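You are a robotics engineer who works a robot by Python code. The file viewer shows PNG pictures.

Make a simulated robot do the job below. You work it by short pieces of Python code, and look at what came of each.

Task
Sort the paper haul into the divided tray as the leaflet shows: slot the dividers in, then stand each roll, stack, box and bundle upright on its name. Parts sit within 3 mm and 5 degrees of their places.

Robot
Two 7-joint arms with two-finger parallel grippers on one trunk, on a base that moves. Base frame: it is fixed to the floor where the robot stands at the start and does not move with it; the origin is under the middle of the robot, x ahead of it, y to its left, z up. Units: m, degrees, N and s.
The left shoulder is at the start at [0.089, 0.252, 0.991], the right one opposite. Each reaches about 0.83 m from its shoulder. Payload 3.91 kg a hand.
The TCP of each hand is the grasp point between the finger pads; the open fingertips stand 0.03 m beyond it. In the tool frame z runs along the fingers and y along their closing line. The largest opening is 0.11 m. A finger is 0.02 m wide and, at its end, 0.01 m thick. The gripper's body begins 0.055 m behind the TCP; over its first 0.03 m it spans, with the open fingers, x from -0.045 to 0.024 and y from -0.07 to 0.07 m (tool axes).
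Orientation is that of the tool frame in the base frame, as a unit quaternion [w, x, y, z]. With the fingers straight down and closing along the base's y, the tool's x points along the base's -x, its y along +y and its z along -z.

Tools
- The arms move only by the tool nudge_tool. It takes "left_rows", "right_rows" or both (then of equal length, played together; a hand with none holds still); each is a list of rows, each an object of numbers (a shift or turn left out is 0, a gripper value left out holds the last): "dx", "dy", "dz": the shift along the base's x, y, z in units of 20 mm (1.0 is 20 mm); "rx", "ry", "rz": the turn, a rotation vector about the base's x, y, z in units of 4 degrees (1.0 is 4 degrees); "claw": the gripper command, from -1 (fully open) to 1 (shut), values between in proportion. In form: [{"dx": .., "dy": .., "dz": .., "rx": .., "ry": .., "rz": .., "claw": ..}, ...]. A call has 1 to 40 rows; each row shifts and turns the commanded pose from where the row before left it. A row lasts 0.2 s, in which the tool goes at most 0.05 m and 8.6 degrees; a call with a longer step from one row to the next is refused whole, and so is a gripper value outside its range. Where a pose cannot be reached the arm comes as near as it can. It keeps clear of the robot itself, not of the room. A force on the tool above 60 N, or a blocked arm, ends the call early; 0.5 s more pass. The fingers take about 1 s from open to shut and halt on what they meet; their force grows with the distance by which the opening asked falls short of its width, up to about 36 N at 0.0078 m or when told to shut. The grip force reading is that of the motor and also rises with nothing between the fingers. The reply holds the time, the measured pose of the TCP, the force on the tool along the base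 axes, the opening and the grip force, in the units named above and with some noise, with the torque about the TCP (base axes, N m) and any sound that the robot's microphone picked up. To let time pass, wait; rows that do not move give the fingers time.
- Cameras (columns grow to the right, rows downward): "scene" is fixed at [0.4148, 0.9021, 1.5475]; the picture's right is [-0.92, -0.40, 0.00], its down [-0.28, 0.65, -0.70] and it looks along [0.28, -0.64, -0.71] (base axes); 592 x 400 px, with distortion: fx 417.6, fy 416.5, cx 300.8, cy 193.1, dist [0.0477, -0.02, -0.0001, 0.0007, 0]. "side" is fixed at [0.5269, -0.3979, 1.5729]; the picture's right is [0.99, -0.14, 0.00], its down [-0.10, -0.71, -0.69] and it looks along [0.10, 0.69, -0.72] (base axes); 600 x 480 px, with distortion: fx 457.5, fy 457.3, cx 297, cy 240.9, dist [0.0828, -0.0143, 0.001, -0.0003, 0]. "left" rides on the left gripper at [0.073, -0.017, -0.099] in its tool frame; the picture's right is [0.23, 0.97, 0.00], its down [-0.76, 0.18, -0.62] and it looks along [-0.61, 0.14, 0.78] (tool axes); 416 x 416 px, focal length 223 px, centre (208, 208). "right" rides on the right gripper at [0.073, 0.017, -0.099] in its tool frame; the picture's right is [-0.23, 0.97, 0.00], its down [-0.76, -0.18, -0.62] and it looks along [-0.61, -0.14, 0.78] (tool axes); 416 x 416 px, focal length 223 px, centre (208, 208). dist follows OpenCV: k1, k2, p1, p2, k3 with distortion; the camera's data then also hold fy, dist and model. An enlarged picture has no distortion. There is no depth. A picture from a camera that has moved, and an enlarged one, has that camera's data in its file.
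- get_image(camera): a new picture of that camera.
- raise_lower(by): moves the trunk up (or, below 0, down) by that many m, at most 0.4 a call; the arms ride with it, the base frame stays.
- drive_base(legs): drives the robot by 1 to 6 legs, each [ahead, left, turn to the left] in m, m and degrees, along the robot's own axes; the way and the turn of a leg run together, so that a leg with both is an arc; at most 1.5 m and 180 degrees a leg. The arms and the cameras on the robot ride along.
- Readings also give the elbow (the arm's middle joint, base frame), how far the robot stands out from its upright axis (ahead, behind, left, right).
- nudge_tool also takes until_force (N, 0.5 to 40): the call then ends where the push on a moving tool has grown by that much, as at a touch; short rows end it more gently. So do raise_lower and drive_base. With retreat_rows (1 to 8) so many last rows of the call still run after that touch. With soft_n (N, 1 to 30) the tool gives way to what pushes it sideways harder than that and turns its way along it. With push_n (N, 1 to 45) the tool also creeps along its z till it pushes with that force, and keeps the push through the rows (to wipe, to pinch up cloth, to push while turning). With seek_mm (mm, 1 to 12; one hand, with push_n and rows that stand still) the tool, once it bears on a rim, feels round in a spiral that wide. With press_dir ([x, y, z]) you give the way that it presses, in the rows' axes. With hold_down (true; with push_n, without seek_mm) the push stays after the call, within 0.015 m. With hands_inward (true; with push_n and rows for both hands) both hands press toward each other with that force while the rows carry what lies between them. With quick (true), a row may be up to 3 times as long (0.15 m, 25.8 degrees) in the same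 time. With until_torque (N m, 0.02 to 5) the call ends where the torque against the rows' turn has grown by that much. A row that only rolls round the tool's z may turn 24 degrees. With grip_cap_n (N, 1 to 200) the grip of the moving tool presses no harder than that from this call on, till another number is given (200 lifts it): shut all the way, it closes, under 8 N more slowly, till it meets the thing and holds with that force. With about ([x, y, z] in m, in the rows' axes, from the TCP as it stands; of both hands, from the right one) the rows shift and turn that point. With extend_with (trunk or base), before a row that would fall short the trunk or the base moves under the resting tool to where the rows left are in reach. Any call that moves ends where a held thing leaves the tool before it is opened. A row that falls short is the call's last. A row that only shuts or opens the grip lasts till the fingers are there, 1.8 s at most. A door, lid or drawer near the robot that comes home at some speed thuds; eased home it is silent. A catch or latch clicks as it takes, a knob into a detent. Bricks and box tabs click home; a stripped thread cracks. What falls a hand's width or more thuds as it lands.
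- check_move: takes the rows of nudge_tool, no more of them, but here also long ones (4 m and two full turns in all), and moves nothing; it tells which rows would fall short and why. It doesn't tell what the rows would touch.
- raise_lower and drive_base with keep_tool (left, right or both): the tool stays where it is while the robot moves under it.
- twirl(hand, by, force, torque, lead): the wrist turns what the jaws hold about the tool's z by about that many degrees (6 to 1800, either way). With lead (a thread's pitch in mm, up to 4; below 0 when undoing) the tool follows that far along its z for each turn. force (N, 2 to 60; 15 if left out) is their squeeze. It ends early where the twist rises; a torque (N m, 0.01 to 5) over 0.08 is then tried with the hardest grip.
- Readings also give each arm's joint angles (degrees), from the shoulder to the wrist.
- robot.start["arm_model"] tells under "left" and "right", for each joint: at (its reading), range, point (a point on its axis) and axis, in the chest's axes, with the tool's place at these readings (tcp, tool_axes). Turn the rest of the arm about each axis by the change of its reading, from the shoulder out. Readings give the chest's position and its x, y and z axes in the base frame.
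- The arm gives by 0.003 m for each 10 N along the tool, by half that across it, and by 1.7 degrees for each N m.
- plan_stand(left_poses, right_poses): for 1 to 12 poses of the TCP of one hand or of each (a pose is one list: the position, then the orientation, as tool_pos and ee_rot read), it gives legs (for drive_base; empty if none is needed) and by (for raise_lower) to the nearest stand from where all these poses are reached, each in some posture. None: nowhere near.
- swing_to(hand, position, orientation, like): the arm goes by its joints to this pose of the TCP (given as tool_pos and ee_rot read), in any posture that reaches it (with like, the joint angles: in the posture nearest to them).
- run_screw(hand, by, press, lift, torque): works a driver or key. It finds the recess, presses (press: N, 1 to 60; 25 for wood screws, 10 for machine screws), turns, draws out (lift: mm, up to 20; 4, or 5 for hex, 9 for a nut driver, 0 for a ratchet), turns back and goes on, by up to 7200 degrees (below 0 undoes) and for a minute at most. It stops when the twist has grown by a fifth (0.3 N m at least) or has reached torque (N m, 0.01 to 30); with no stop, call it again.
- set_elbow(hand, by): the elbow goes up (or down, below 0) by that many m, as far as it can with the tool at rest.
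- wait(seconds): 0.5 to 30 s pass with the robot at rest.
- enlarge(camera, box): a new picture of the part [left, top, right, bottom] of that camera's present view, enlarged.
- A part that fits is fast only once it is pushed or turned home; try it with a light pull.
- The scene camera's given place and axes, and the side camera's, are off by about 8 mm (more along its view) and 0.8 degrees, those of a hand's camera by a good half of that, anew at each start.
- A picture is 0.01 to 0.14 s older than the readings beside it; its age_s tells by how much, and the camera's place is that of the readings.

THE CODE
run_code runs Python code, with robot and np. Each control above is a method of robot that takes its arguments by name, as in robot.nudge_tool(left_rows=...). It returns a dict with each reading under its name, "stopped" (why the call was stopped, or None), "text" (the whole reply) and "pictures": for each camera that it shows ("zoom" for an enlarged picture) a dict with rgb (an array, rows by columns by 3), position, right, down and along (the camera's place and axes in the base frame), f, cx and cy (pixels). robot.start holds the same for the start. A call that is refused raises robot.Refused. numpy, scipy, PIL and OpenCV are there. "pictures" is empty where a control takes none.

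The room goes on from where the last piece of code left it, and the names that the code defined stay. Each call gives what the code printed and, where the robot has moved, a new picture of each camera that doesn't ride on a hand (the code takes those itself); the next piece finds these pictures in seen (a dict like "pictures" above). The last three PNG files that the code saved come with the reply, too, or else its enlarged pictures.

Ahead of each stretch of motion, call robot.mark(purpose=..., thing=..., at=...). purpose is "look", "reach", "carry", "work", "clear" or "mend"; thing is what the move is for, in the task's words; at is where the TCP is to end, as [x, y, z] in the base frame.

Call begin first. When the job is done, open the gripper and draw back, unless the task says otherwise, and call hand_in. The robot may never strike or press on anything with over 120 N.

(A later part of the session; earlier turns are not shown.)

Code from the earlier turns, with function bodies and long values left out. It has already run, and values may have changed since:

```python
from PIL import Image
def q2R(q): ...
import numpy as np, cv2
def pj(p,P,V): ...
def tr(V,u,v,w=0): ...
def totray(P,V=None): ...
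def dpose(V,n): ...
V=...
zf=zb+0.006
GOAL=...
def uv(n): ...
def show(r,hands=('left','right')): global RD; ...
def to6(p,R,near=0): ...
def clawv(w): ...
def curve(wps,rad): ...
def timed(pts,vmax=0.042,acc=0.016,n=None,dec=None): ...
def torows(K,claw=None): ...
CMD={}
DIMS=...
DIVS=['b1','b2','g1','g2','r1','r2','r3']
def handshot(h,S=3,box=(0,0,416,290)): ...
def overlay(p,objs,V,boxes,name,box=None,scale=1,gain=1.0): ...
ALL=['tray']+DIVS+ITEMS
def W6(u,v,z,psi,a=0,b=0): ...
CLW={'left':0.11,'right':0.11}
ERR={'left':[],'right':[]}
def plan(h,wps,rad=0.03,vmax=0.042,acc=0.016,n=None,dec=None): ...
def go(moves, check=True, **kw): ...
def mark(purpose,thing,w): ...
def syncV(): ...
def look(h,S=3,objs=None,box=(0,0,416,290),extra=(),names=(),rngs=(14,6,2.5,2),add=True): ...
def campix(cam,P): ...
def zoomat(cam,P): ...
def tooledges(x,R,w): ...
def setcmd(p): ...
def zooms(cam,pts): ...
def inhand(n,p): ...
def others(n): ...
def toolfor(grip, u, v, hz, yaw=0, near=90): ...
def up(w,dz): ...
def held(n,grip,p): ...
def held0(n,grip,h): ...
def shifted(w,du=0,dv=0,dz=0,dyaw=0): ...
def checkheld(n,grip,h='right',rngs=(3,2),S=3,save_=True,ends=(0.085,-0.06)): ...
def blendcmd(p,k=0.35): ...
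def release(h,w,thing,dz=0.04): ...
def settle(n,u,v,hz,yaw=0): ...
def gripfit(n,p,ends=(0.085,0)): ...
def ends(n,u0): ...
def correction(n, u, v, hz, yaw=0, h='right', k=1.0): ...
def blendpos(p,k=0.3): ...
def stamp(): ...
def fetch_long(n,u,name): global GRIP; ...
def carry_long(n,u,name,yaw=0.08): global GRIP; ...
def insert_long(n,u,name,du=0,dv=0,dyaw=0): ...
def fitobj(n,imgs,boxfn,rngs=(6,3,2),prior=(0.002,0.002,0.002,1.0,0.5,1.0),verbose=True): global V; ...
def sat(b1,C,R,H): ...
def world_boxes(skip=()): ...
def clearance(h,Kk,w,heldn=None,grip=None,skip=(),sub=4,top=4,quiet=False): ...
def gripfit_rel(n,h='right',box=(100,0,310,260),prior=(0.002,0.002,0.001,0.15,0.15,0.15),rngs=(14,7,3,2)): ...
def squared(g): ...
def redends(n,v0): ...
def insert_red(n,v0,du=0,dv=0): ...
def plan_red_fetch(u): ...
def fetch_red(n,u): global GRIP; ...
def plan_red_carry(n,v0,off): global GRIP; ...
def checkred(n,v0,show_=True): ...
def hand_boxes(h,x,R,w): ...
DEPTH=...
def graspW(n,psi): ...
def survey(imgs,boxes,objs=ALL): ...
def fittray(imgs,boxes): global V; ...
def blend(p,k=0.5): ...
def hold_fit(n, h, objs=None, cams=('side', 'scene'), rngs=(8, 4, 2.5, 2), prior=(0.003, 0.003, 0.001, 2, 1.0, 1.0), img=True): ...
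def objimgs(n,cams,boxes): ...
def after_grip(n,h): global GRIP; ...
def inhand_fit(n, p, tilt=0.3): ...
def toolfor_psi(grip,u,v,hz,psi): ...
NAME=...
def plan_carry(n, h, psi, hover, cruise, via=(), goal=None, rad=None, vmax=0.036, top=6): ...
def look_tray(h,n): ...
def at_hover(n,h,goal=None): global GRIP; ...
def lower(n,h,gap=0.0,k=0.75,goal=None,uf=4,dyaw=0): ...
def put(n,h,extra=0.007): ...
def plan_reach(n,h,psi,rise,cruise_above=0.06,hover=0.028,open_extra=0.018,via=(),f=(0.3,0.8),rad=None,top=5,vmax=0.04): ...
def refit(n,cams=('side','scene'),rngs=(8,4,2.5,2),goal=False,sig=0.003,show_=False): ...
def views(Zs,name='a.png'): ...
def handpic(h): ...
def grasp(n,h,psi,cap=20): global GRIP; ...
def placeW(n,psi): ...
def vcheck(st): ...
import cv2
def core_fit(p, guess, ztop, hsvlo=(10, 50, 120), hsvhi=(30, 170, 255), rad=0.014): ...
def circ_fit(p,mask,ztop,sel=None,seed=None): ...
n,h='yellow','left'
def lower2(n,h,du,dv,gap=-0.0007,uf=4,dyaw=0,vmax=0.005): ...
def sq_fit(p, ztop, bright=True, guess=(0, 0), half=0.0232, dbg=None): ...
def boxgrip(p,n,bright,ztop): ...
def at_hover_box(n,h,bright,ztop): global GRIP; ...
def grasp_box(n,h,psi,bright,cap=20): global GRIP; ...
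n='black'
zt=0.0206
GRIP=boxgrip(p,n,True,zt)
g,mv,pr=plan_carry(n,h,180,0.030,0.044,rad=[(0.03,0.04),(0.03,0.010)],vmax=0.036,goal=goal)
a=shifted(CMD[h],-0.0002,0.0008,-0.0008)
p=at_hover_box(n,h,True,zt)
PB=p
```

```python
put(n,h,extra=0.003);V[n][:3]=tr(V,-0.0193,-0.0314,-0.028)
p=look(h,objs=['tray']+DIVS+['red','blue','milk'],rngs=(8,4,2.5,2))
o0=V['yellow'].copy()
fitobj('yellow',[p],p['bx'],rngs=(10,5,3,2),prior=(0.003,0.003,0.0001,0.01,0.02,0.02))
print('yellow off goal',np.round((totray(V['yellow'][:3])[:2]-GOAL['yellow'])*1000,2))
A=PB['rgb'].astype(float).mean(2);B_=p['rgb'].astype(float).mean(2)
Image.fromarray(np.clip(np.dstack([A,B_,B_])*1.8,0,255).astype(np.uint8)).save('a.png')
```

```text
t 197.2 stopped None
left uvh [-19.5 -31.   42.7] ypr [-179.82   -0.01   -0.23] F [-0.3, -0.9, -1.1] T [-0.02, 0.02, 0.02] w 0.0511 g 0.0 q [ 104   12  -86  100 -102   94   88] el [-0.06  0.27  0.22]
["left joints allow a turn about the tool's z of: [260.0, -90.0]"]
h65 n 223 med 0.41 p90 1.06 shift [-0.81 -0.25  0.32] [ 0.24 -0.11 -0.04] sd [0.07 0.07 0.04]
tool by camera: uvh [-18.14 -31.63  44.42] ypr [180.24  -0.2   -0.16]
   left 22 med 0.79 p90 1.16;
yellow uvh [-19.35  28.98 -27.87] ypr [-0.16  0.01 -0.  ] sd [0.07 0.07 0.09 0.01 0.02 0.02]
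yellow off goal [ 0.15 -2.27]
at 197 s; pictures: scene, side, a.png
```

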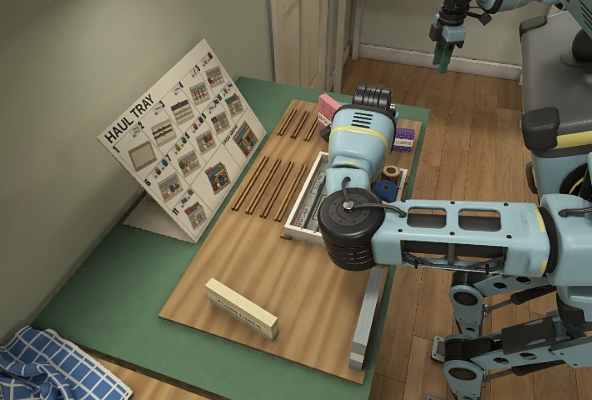

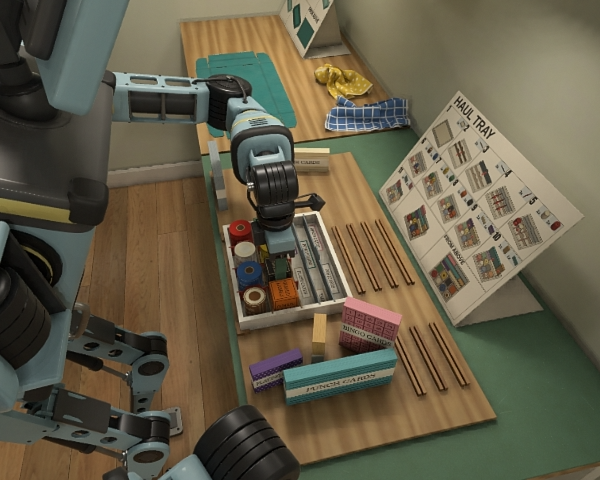

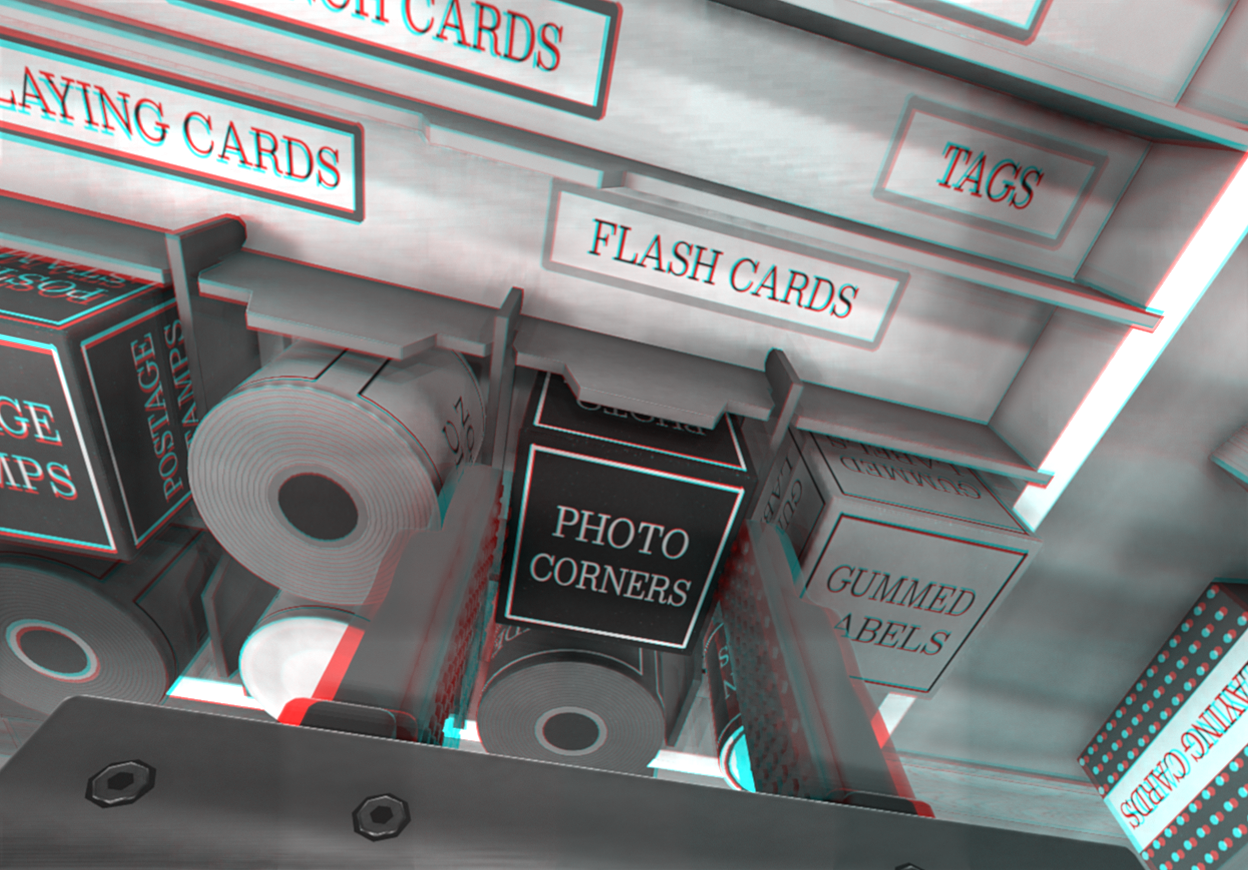

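```python
mark('mend',NAME['yellow'],CMD[h])
r=robot.nudge_tool(left_rows=[{'claw':clawv(0.0562)}]);CLW[h]=0.0562;show(r,[h])
p=look(h,objs=['tray']+DIVS+['red','blue','milk'],rngs=(8,4,2.5,2))
fitobj('yellow',[p],p['bx'],rngs=(14,7,3,2),prior=(0.003,0.003,0.0001,0.01,0.02,0.02))
print('yellow off goal',np.round((totray(V['yellow'][:3])[:2]-GOAL['yellow'])*1000,2))
A=PB['rgb'].astype(float).mean(2);B_=p['rgb'].astype(float).mean(2)
Image.fromarray(np.clip(np.dstack([A,B_,B_])*1.8,0,255).astype(np.uint8)).save('a.png')
```

```text
t 198.2 stopped None
left uvh [-19.5 -31.   42.7] ypr [179.72  -0.01  -0.23] F [0.2, 0.3, -0.2] T [-0.01, -0.05, -0.01] w 0.056 g 0.0 q [ 104   12  -86  100 -101   94   88] el [-0.06  0.27  0.22]
["left joints allow a turn about the tool's z of: [260.0, -90.0]"]
h66 n 228 med 0.45 p90 1.06 shift [ 0.73 -0.19  0.94] [ 0.12 -0.08  0.03] sd [0.07 0.07 0.04]
tool by camera: uvh [-18.12 -31.64  44.45] ypr [179.74  -0.21  -0.17]
   left 25 med 0.75 p90 1.16;
yellow uvh [-19.11  31.38 -27.76] ypr [-0.16  0.02  0.  ] sd [0.07 0.06 0.09 0.01 0.02 0.02]
yellow off goal [0.39 0.13]
at 198 s; pictures: scene, side, a.png
```

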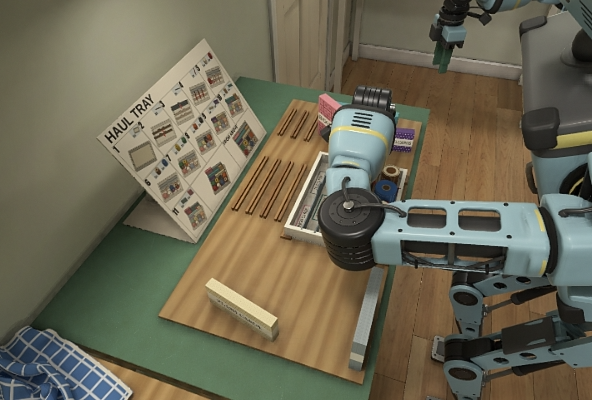

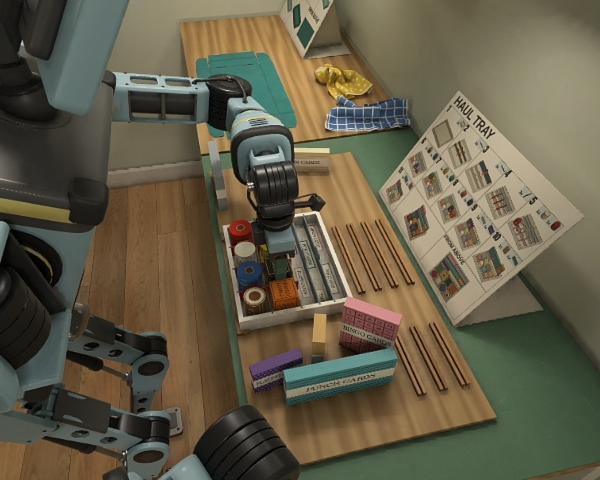

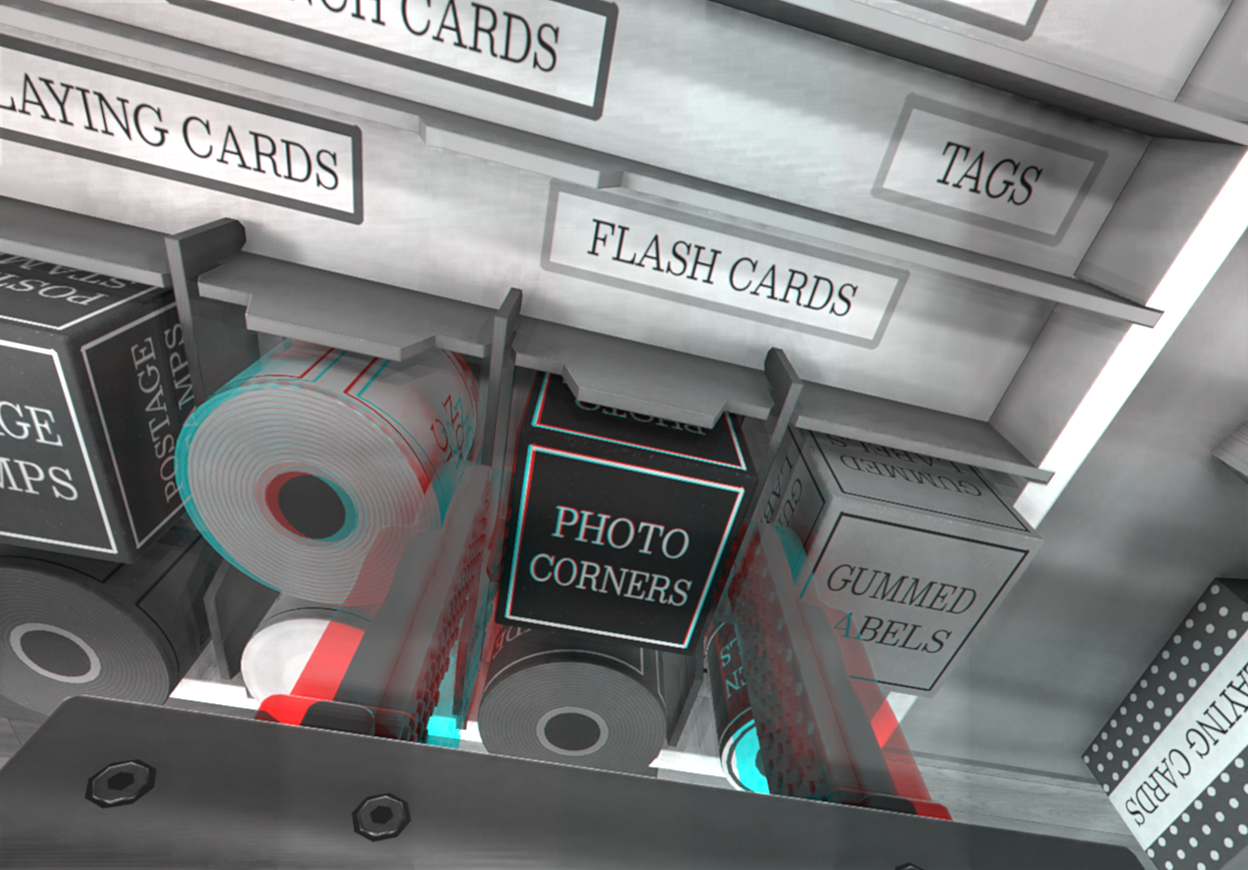

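```python
V['yellow'][2]=zf
prev=n;n='flash';DEPTH[n]=0.016
Zb=refit(n,rngs=(4,2.5,2))
psi=V[n][3]-V['Tyaw']+90;print(psi,uv(n))
def plan_out(n,h,psi,out,rise,cruise_above,hover,open_extra,w_out=None,via=(),f=(0.2,0.75),vmax=0.044,rad=None):
    # slow rows straight up (out: mm per row), then a flowing path to the hover over thing n
    C0=CMD[h].copy();w00=CLW[h];pre=[{'dz':d/20} for d in out]
    if w_out: pre[0]['claw']=clawv(w_out);CLW[h]=w_out
    CMD[h]=up(C0,sum(out)/1000)
    g=graspW(n,psi);wps=[up(CMD[h],rise)]+list(via)+[up(g,cruise_above),up(g,hover)];rad=rad or [(rise*0.8,0.04)]+[0.06]*len(via)+[(0.05,(cruise_above-hover)*0.8)]
    Kk=plan(h,wps,rad,vmax,acc=0.02,dec=0.008);w0=CLW[h];w1=DIMS[n][0]+open_extra
    pr=clearance(h,Kk,lambda t:w0+(w1-w0)*np.clip((t-f[0])/(f[1]-f[0]),0,1),top=5)
    print('  descent:',end=' ');clearance(h,timed(curve([up(g,hover),g],0.01)),w1,top=4)
    for k in Kk: print(np.round(totray(k[:3])*1000,0),round(k[3]-V['Tyaw']),end=' ')
    rows=pre+torows(Kk,(w0,w1,*f));CMD[h]=C0;CLW[h]=w00
    return g,rows,Kk[-1],w1
def run_rows(h,rows,end,w1=None,**kw):
    c=robot.check_move(**{h+'_rows':rows});assert 'every row is in reach' in c['text'],c['text']
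    r=robot.nudge_tool(**{h+'_rows':rows},**kw);CMD[h]=end.copy()
    if w1: CLW[h]=w1
    print(len(rows),'rows');show(r,[h]);e=to6(np.array(r[h+'_tool_pos']),q2R(r[h+'_ee_rot']),CMD[h][3])-CMD[h];print('   read-cmd',np.round(e[:3]*1000,1),np.round(e[3:],2));ERR[h].append(e);return r
g,rows,end,w1=plan_out(n,h,psi,(2,4,6,9),0.03,0.055,0.028,0.018,w_out=0.0522)
views(Zb)
```

```text
flash: ['side', 'side', 'scene', 'scene'] edges 110/116 med 0.30 p80 0.66 moved [-0.1 -0.  -0.1]
165.4919842663181 [0.1187 0.3424]
14 rows; nearest: [(('tip', 'yellow'), np.float64(9.0), 'row', np.float64(0.0)), (('tip', 'flash'), np.float64(10.9), 'row', np.float64(14.0)), (('tip', 'black'), np.float64(10.9), 'row', np.float64(0.0)), (('tip', 'orange'), np.float64(10.9), 'row', np.float64(0.0)), (('tip', 'blue'), np.float64(22.6), 'row', np.float64(0.0))]
  min per row [9, 20, 38, 39, 39, 39, 41, 44, 41, 38, 35, 27, 16, 11]
  descent: 3 rows; nearest: [(('tip', 'flash'), np.float64(9.0), 'row', np.float64(3.0)), (('finger', 'flash'), np.float64(12.9), 'row', np.float64(3.0))]
  min per row [9, 9, 9]
[-19. -31.  64.] 180 [-19. -30.  75.] 180 [-11. -10.  93.] 179 [ 3. 29. 94.] 178 [18. 68. 95.] 176 [ 32. 108.  95.] 175 [ 47. 147.  95.] 173 [ 61. 187.  95.] 171 [ 76. 227.  95.] 170 [ 90. 265.  95.] 168 [102. 297.  95.] 167 [111. 322.  93.] 166 [117. 338.  85.] 166 [119. 342.  74.] 165 [119. 342.  69.] 165
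at 198 s; pictures: a.png
```

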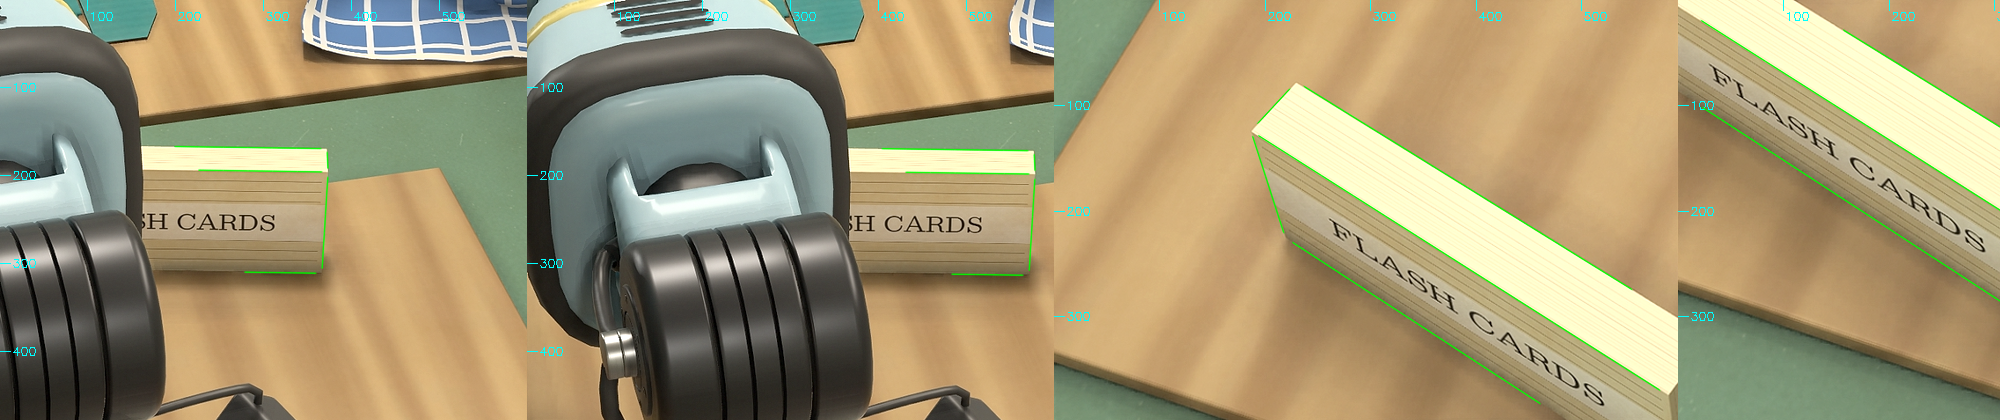

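```python
rows[0]['claw']=clawv(0.0519)
mark('reach',NAME[n],g)
r=run_rows(h,rows,end,w1)
Z=refit('yellow',goal=True,cams=('side',))[:1]
for m_ in('red','milk','blue'): refit(m_,goal=True,cams=('side',))
views([zoomat('side',V['black'][:3]+[0,0,0.03])]+Z+refit(n,cams=('side',),rngs=(4,2.5,2))[:1]+[handpic(h)])
```

```text
18 rows
t 202.3 stopped None
left uvh [118.7 342.6  67.5] ypr [165.38   0.12  -0.1 ] F [0.2, 0.2, 0.1] T [-0.02, 0.01, 0.01] w 0.038 g 0.0 q [105  52 -78  84 -97  92  17] el [-0.16  0.48  0.25]
["left joints allow a turn about the tool's z of: [190.0, -150.0]"]
   read-cmd [-0.   0.1 -1. ] [-0.07  0.14 -0.08]
yellow: ['side'] edges 32/32 med 0.23 p80 0.31 moved [-0.1  0.3 -0. ] OFF GOAL [0.3 0.4] yaw -0.2
red: ['side'] edges 35/36 med 0.08 p80 0.62 moved [ 0. -0.  0.] OFF GOAL [ 0.6 -0.1] yaw -4.8
milk: ['side'] edges 32/33 med 0.18 p80 0.23 moved [-0. -0. -0.] OFF GOAL [ 0.6 -0.2] yaw 15.0
blue: ['side'] edges 36/36 med 0.17 p80 0.50 moved [-0. -0.  0.] OFF GOAL [ 0.3 -0.5] yaw 0.1
flash: ['side', 'side'] edges 84/84 med 0.47 p80 0.73 moved [0.1 0.2 0.1]
at 202 s; pictures: scene, side, a.png
```

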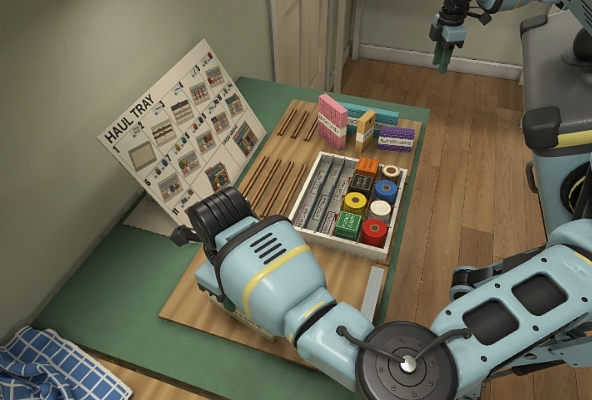

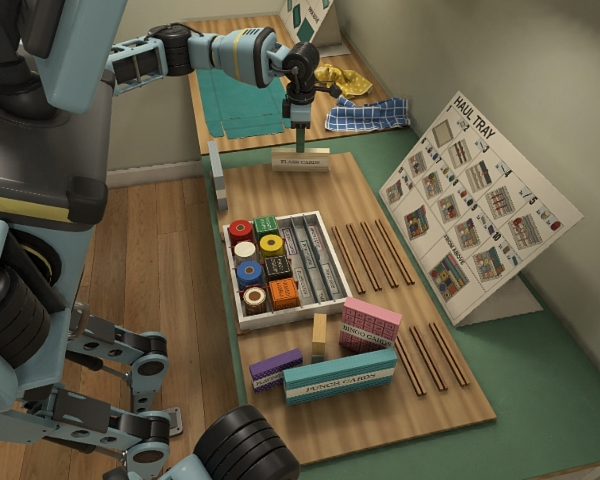

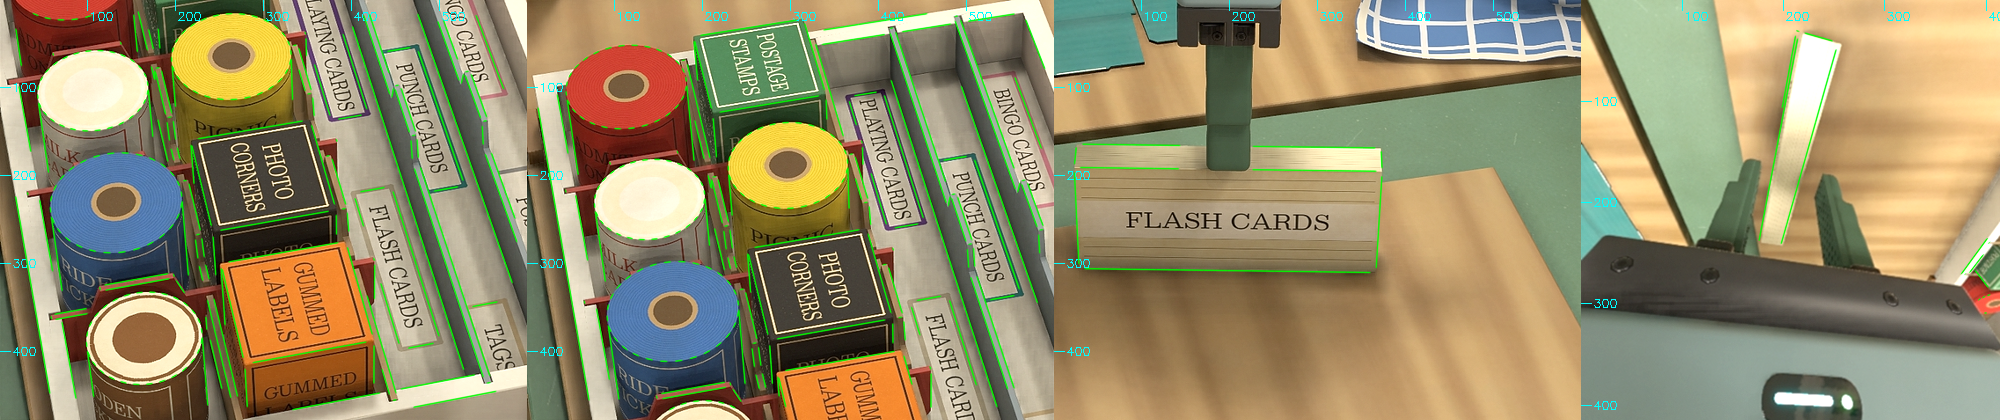

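```python
def grasp_b(n,h,psi,cap=30):
    global GRIP
    g=graspW(n,psi);mark('reach',NAME[n],g)
    wps=[g] if np.linalg.norm((g-CMD[h])[:2])<0.003 else [up(g,0.022),g]
    r=go({h:dict(wps=wps,rad=0.008,vmax=0.016,acc=0.01,dec=0.005,post=[{'claw':1.0}])},grip_cap_n=cap)
    assert not r['stopped'] and abs(r[h+'_width']-DIMS[n][0])<0.005,'grip'
    p=handshot(h,3,(70,0,347,270));GRIP=inhand_fit(n,p);return p
p=grasp_b(n,h,psi)
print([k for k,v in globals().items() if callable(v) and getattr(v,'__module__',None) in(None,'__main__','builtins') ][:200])
```

```text
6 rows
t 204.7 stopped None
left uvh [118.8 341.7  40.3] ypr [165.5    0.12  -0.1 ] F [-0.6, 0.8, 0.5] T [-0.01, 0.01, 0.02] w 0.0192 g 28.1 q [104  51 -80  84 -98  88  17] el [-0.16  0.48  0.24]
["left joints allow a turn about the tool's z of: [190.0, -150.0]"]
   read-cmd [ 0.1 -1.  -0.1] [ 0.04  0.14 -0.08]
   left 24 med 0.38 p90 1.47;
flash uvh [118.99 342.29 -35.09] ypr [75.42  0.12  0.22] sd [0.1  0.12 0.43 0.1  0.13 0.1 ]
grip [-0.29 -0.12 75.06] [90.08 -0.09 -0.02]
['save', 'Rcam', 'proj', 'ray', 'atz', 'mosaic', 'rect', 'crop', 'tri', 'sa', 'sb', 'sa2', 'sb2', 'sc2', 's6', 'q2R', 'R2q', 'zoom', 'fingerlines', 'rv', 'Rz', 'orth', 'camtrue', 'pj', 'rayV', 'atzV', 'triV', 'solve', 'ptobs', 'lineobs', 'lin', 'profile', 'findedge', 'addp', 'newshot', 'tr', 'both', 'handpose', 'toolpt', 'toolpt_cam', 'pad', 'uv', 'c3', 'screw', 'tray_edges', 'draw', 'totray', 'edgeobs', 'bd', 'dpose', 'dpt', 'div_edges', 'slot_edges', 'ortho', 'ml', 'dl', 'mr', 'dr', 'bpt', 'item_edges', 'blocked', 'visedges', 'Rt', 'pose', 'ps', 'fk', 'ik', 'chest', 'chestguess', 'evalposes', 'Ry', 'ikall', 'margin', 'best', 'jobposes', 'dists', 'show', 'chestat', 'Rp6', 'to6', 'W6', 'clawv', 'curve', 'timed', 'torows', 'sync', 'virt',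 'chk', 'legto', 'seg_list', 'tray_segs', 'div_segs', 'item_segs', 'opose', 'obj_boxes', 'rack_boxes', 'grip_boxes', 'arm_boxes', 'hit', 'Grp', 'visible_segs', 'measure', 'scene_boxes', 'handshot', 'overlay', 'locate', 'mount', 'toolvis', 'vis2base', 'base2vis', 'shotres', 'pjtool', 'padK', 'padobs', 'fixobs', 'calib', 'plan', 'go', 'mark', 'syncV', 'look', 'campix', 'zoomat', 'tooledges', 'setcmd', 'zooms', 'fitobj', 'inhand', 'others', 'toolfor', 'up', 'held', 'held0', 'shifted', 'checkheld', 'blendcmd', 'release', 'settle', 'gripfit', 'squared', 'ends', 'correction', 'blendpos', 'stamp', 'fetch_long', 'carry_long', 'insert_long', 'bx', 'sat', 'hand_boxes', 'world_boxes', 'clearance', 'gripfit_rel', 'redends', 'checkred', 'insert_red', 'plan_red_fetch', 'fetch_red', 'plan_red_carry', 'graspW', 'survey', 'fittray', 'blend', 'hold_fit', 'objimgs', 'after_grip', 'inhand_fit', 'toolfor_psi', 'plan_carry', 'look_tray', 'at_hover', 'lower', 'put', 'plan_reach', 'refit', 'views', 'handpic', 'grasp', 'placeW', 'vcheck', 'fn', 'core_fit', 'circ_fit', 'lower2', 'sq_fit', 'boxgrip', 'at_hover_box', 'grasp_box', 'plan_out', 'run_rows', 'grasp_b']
at 205 s; pictures: scene, side, a.png
```

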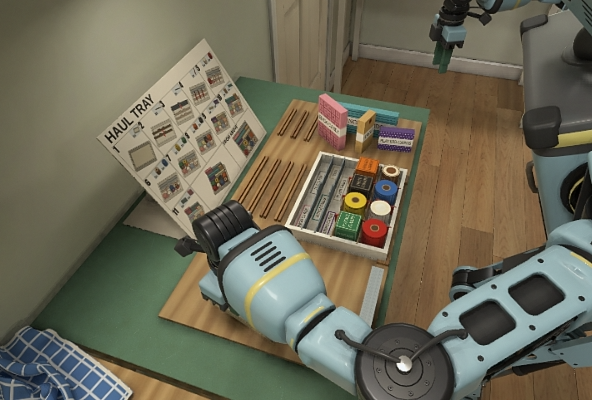

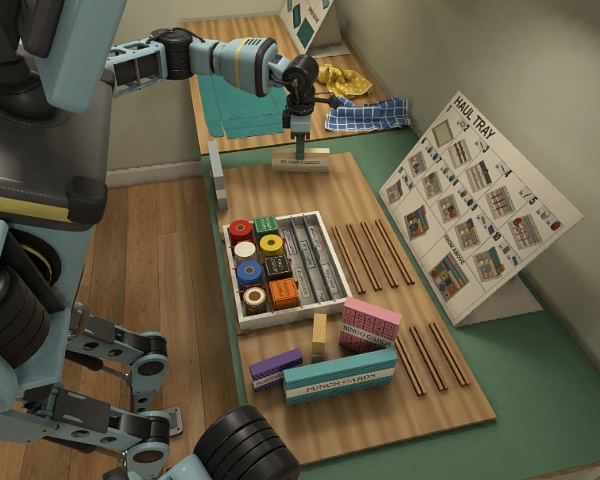

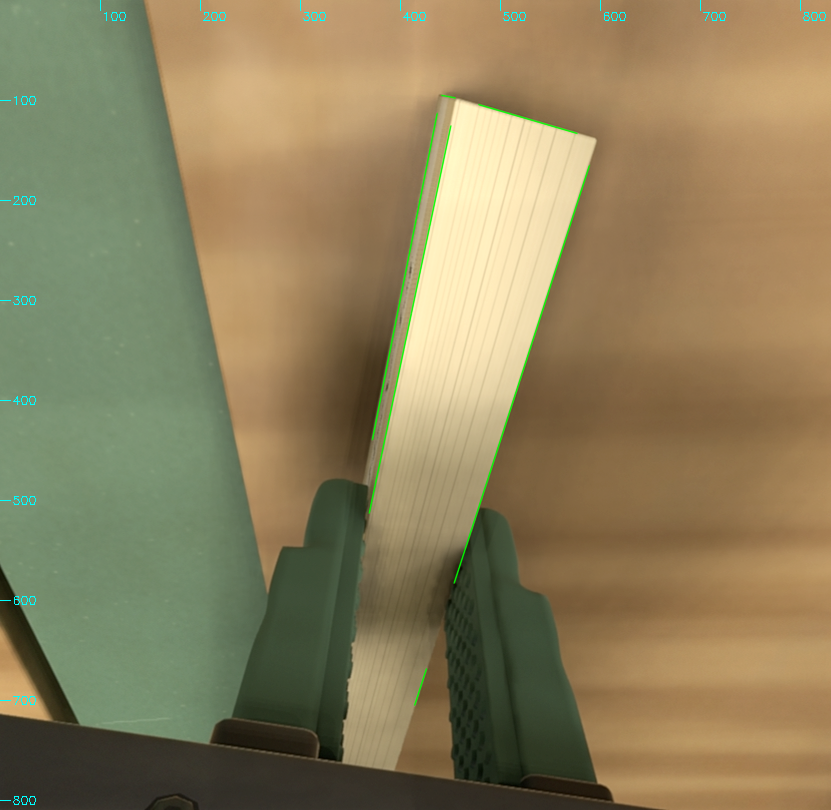

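```python
z=zoomat('side',V['green'][:3]+[0,0,0.05]);print(z.keys());print(pj(z,np.array([V['green'][:3]+[0,0,0.05]]),V))
```

```text
dict_keys(['position', 'right', 'down', 'along', 'f', 'cx', 'cy', 'age_s', 'rgb', 'cam'])
[[299.1145 239.1744]]
at 205 s; pictures: 1375_zoom.png
```

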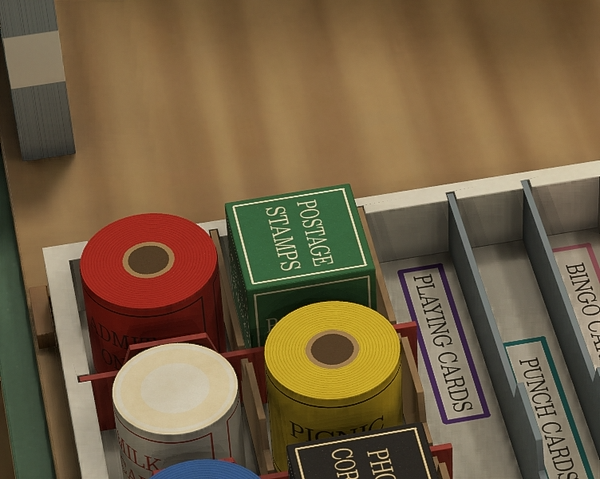

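```python
def lidfit(n,cam,htop=0.024,z=None):
    u0,v0=GOAL[n];z=z or zoomat(cam,tr(V,u0,v0,htop));s=0.0001;N=301;a=np.arange(-N,N+1)*s
    o=tr(V,u0,v0,htop);eu=tr(V,u0+1,v0,htop)-o;ev=tr(V,u0,v0+1,htop)-o
    X,Y=np.meshgrid(a,a,indexing='ij');q=pj(z,(o+X[...,None]*eu+Y[...,None]*ev).reshape(-1,3),V).reshape(2*N+1,2*N+1,2).astype(np.float32)
    I=cv2.remap(np.ascontiguousarray(z['rgb']),q[...,0],q[...,1],cv2.INTER_CUBIC);g=cv2.GaussianBlur(I.astype(np.float32).mean(2),(0,0),3)*(-1 if n=='orange' else 1)
    rid=g-0.5*(np.roll(g,10,0)+np.roll(g,-10,0)),g-0.5*(np.roll(g,10,1)+np.roll(g,-10,1));out=[]
    for ax in(0,1):
        R_=rid[ax] if ax==0 else rid[1].T;prof=R_[:,N-150:N+150].mean(1)
        sh=np.arange(-45,46);best=sh[np.argmax([prof[N+k-211:N+k-207].max()+prof[N+k+207:N+k+212].max() for k in sh])]
        for sg in(-1,1):
            ts=np.arange(-150,151,10);lo=N+best+sg*209-14;pos=np.array([lo+np.argmax(R_[lo:lo+29,N+t-4:N+t+5].mean(1))-N for t in ts],float)
            w=np.abs(pos-np.median(pos))<10;k=np.polyfit(ts[w],pos[w],1);out.append((k[1]*s,k[0]))
    o=np.array(out)
    return np.array([o[:2,0].mean()*1000,o[2:,0].mean()*1000,np.degrees((o[2:,1].mean()-o[:2,1].mean())/2),(o[1,0]-o[0,0])*1000,(o[3,0]-o[2,0])*1000]),I
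def boxes_check(cams=('side','scene'),names=('green','black','orange')):
    ims=[]
    for m_ in names:
        res=[lidfit(m_,c) for c in cams];ims+=[x[1][::2,::2] for x in res];print(m_,[np.round(x[0],2) for x in res])
        if len(cams)==2:
            a=(res[0][0]+res[1][0])/2;V[m_]=np.r_[tr(V,GOAL[m_][0]+a[0]/1000,GOAL[m_][1]+a[1]/1000,-0.028),V['Tyaw']+a[2],0,0]
    Image.fromarray(np.hstack(ims)).save('a.png')
boxes_check()
```

```text
green [array([-0.45, -0.68,  0.27, 41.8 , 42.26]), array([-0.39, -0.9 ,  0.13, 41.75, 42.22])]
black [array([ 0.31, -0.19,  0.06, 41.78, 42.21]), array([ 0.26, -0.35,  0.07, 41.74, 42.29])]
orange [array([-0.2 , -0.52, -0.06, 41.8 , 42.25]), array([-0.28, -0.8 , -0.08, 41.81, 42.2 ])]
at 205 s; pictures: a.png
```

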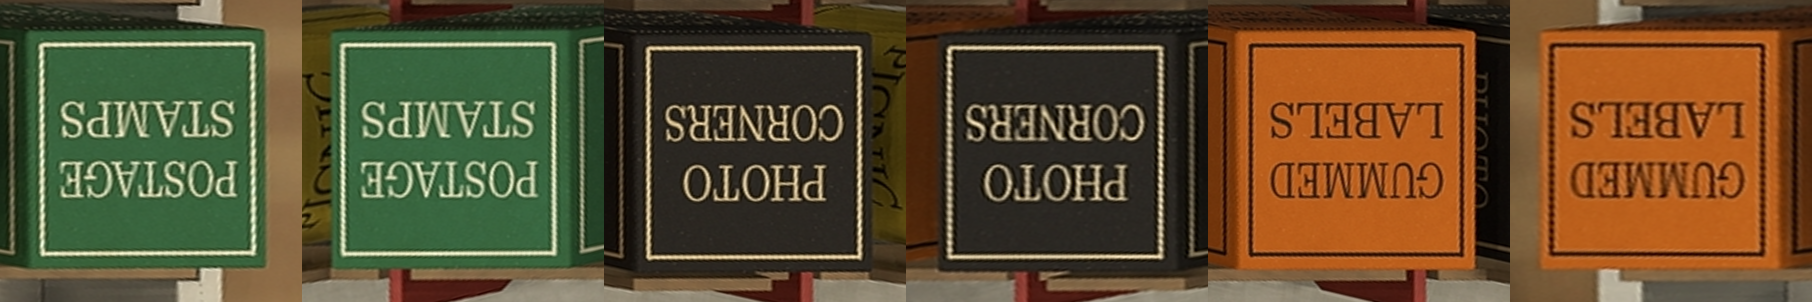

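```python
g,mv,pr=plan_carry(n,h,90,0.020,0.044,rad=[(0.03,0.05),(0.035,0.016)],vmax=0.038)
Kk=plan(h,mv['wps'],mv['rad'],mv['vmax'],dec=0.007)
for k in Kk: print(np.round(totray(k[:3])*1000,0),round(k[3]-V['Tyaw']),end=' ')
print();clearance(h,timed(curve([g,up(g,-0.048)],0.01)),RD[h+'_width'],n,GRIP,top=10)
```

```text
17 rows; nearest: [(('flash', 'g1'), np.float64(8.6), 'row', np.float64(17.0)), (('flash', 'b2'), np.float64(9.7), 'row', np.float64(16.8)), (('flash', 'black'), np.float64(15.7), 'row', np.float64(16.0)), (('flash', 'yellow'), np.float64(15.9), 'row', np.float64(14.5)), (('flash', 'orange'), np.float64(16.2), 'row', np.float64(16.0)), (('flash', 'green'), np.float64(19.4), 'row', np.float64(13.8))]
  min per row [126, 126, 129, 128, 100, 58, 44, 44, 44, 30, 20, 20, 19, 17, 16, 13, 9]
[119. 343.  40.] 165 [119. 343.  50.] 165 [119. 343.  74.] 165 [117. 335. 107.] 164 [109. 302. 118.] 158 [102. 267. 118.] 151 [ 94. 232. 118.] 144 [ 86. 197. 118.] 137 [ 78. 162. 118.] 130 [ 70. 127. 118.] 124 [ 62.  92. 118.] 117 [ 54.  57. 118.] 110 [ 46.  23. 118.] 103 [ 39.  -6. 118.] 98 [ 34. -29. 117.] 93 [ 31. -44. 109.] 90 [ 30. -46.  99.] 90 [ 30. -46.  94.] 90 
4 rows; nearest: [(('flash', 'tray'), np.float64(2.9), 'row', np.float64(4.0)), (('flash', 'g1'), np.float64(3.0), 'row', np.float64(4.0)), (('flash', 'r1'), np.float64(3.1), 'row', np.float64(1.5)), (('flash', 'r2'), np.float64(3.7), 'row', np.float64(1.8)), (('tip', 'b2'), np.float64(4.9), 'row', np.float64(4.0)), (('tip', 'black'), np.float64(5.4), 'row', np.float64(2.8)), (('flash', 'b2'), np.float64(9.6), 'row', np.float64(1.2)), (('tip', 'orange'), np.float64(14.6), 'row', np.float64(4.0)), (('flash', 'black'), np.float64(15.7), 'row', np.float64(0.0)), (('flash', 'orange'), np.float64(16.2), 'row',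 np.float64(0.0))]
  min per row [3, 3, 3, 3]
at 205 s; pictures: none, as the robot has not moved
```

```python
def at_hover_b(n,h,cams=('side','scene')):
    global GRIP
    held0(n,GRIP,h);p=look_tray(h,n);held(n,GRIP,p);u,v=GOAL[n]
    def rep(tag):
        o,R=dpose(V,n);L=DIMS[n][1]/2;e=[totray(o+R@[0,s*L,0]) for s in(-1,1)];e.sort(key=lambda a:a[1]);top=totray(o+R@[0,0,DIMS[n][2]])
        print(tag,'off goal',np.round((totray(o)-[u,v,0])*1000,2),'ends',np.round((e[0]-[u,0,0])*1000,1),np.round((e[1]-[u,0,0])*1000,1),'top',np.round((top-[u,v,0])*1000,1))
    rep('by grip')
    Z=objimgs(n,cams,p['bx'](V))
    fitobj(n,[p]+Z,p['bx'],rngs=(5,3,2),prior=(0.0015,0.0015,0.001,0.5,0.7,0.7));GRIP=inhand(n,p);rep('by fit ');print('grip',np.round(GRIP[0]*1000,2))
    B=p['bx'](V);ims=[overlay(p,ALL,V,B,None,scale=0.6)[:520]]+[overlay(z,ALL,V,B,None,scale=520/z['rgb'].shape[0]+0.003,gain=1.3)[:520] for z in Z[:2]]
    Image.fromarray(np.hstack(ims)[:,:2000]).save('a.png');return p
mark('carry',NAME[n],placeW(n,90))
r=go({h:mv})
p=at_hover_b(n,h)
```

```text
18 rows
t 208.7 stopped None
left uvh [ 29.3 -46.7  94.6] ypr [90.24  0.08 -0.08] F [0.0, 0.9, -1.1] T [0.0, -0.04, -0.02] w 0.0191 g 27.8 q [111   7 -84  88 -96  95 -10] el [-0.05  0.25  0.26]
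["left joints allow a turn about the tool's z of: [160.0, -180.0]"]
   read-cmd [-0.9 -0.6  0.3] [ 0.28  0.05 -0.06]
h68 n 217 med 0.23 p90 0.73 shift [0.71 0.8  0.67] [-0.   -0.08  0.01] sd [0.12 0.11 0.07]
tool by camera: uvh [ 30.02 -47.58  95.43] ypr [90.23 -0.03 -0.01]
by grip off goal [-0.33 -1.29 20.37] ends [  -0.1 -123.3   20.2] [-0.5 28.7 20.5] top [-0.4 -1.4 82.4]
   left 23 med 0.1 p90 0.53;   side 31 med 0.24 p90 0.53;   side 16 med 0.19 p90 0.41;
flash uvh [ 30.53 -47.43  20.88] ypr [ 0.31  0.03 -0.37] sd [0.05 0.08 0.13 0.05 0.1  0.05]
by fit  off goal [ 0.03 -1.43 20.88] ends [   0.4 -123.4   20.8] [-0.4 28.6 20.9] top [-0.4 -1.5 82.9]
grip [-0.14 -0.48 74.55]
at 209 s; pictures: scene, side, a.png
```

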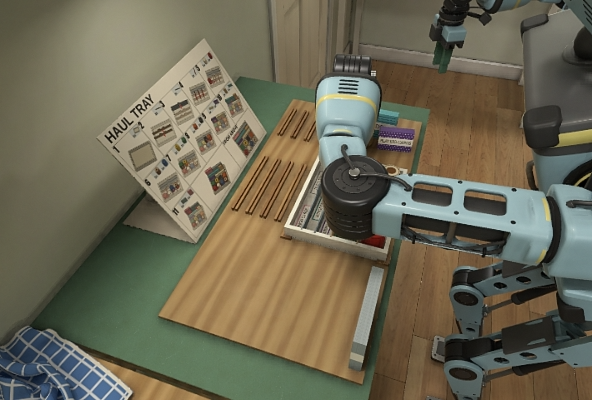

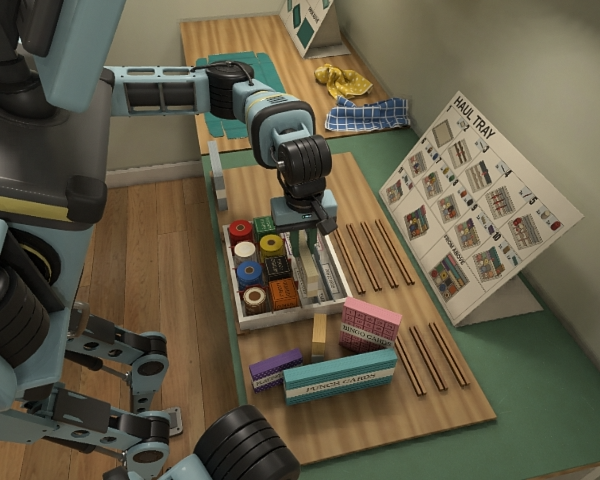

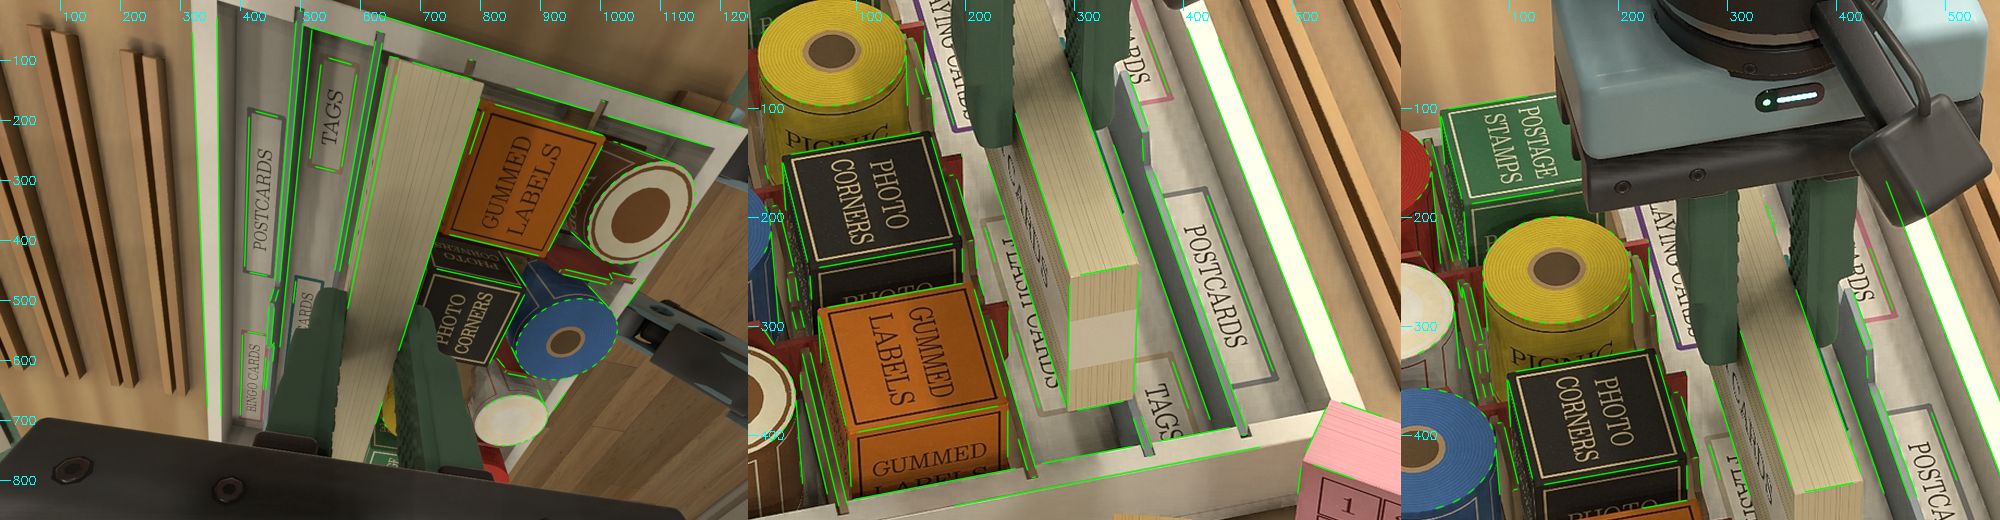

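```python
r=lower2(n,h,-0.4,1.0,gap=-0.0008)
p=at_hover_b(n,h)
```

```text
12 rows
t 211.4 stopped None
left uvh [ 28.2 -45.7  45.6] ypr [90.08 -0.01 -0.16] F [0.8, 0.1, 1.1] T [-0.02, 0.01, -0.01] w 0.0191 g 28.4 q [ 107    8  -87   88 -100   91  -10] el [-0.05  0.25  0.23]
["left joints allow a turn about the tool's z of: [160.0, -190.0]"]
   read-cmd [-1.5 -0.7  1. ] [ 0.12 -0.03 -0.14]
h69 n 172 med 0.29 p90 0.68 shift [0.47 0.54 1.32] [-0.15 -0.07  0.11] sd [0.07 0.09 0.05]
tool by camera: uvh [ 29.49 -45.86  46.57] ypr [90.23 -0.02 -0.08]
by grip off goal [ -0.51   0.39 -27.98] ends [  -0.1 -121.6  -28.1] [ -0.9  30.4 -27.8] top [-0.9  0.3 34. ]
   left 23 med 0.19 p90 0.72;   side 17 med 0.36 p90 0.45;   side 11 med 0.33 p90 0.46;
flash uvh [ 29.99 -45.62 -27.91] ypr [ 0.34  0.08 -0.32] sd [0.08 0.09 0.16 0.06 0.1  0.07]
by fit  off goal [ -0.51   0.38 -27.91] ends [  -0.1 -121.6  -28. ] [ -1.   30.4 -27.8] top [-0.9  0.3 34.1]
grip [-0.13 -0.47 74.48]
at 211 s; pictures: scene, side, a.png
```

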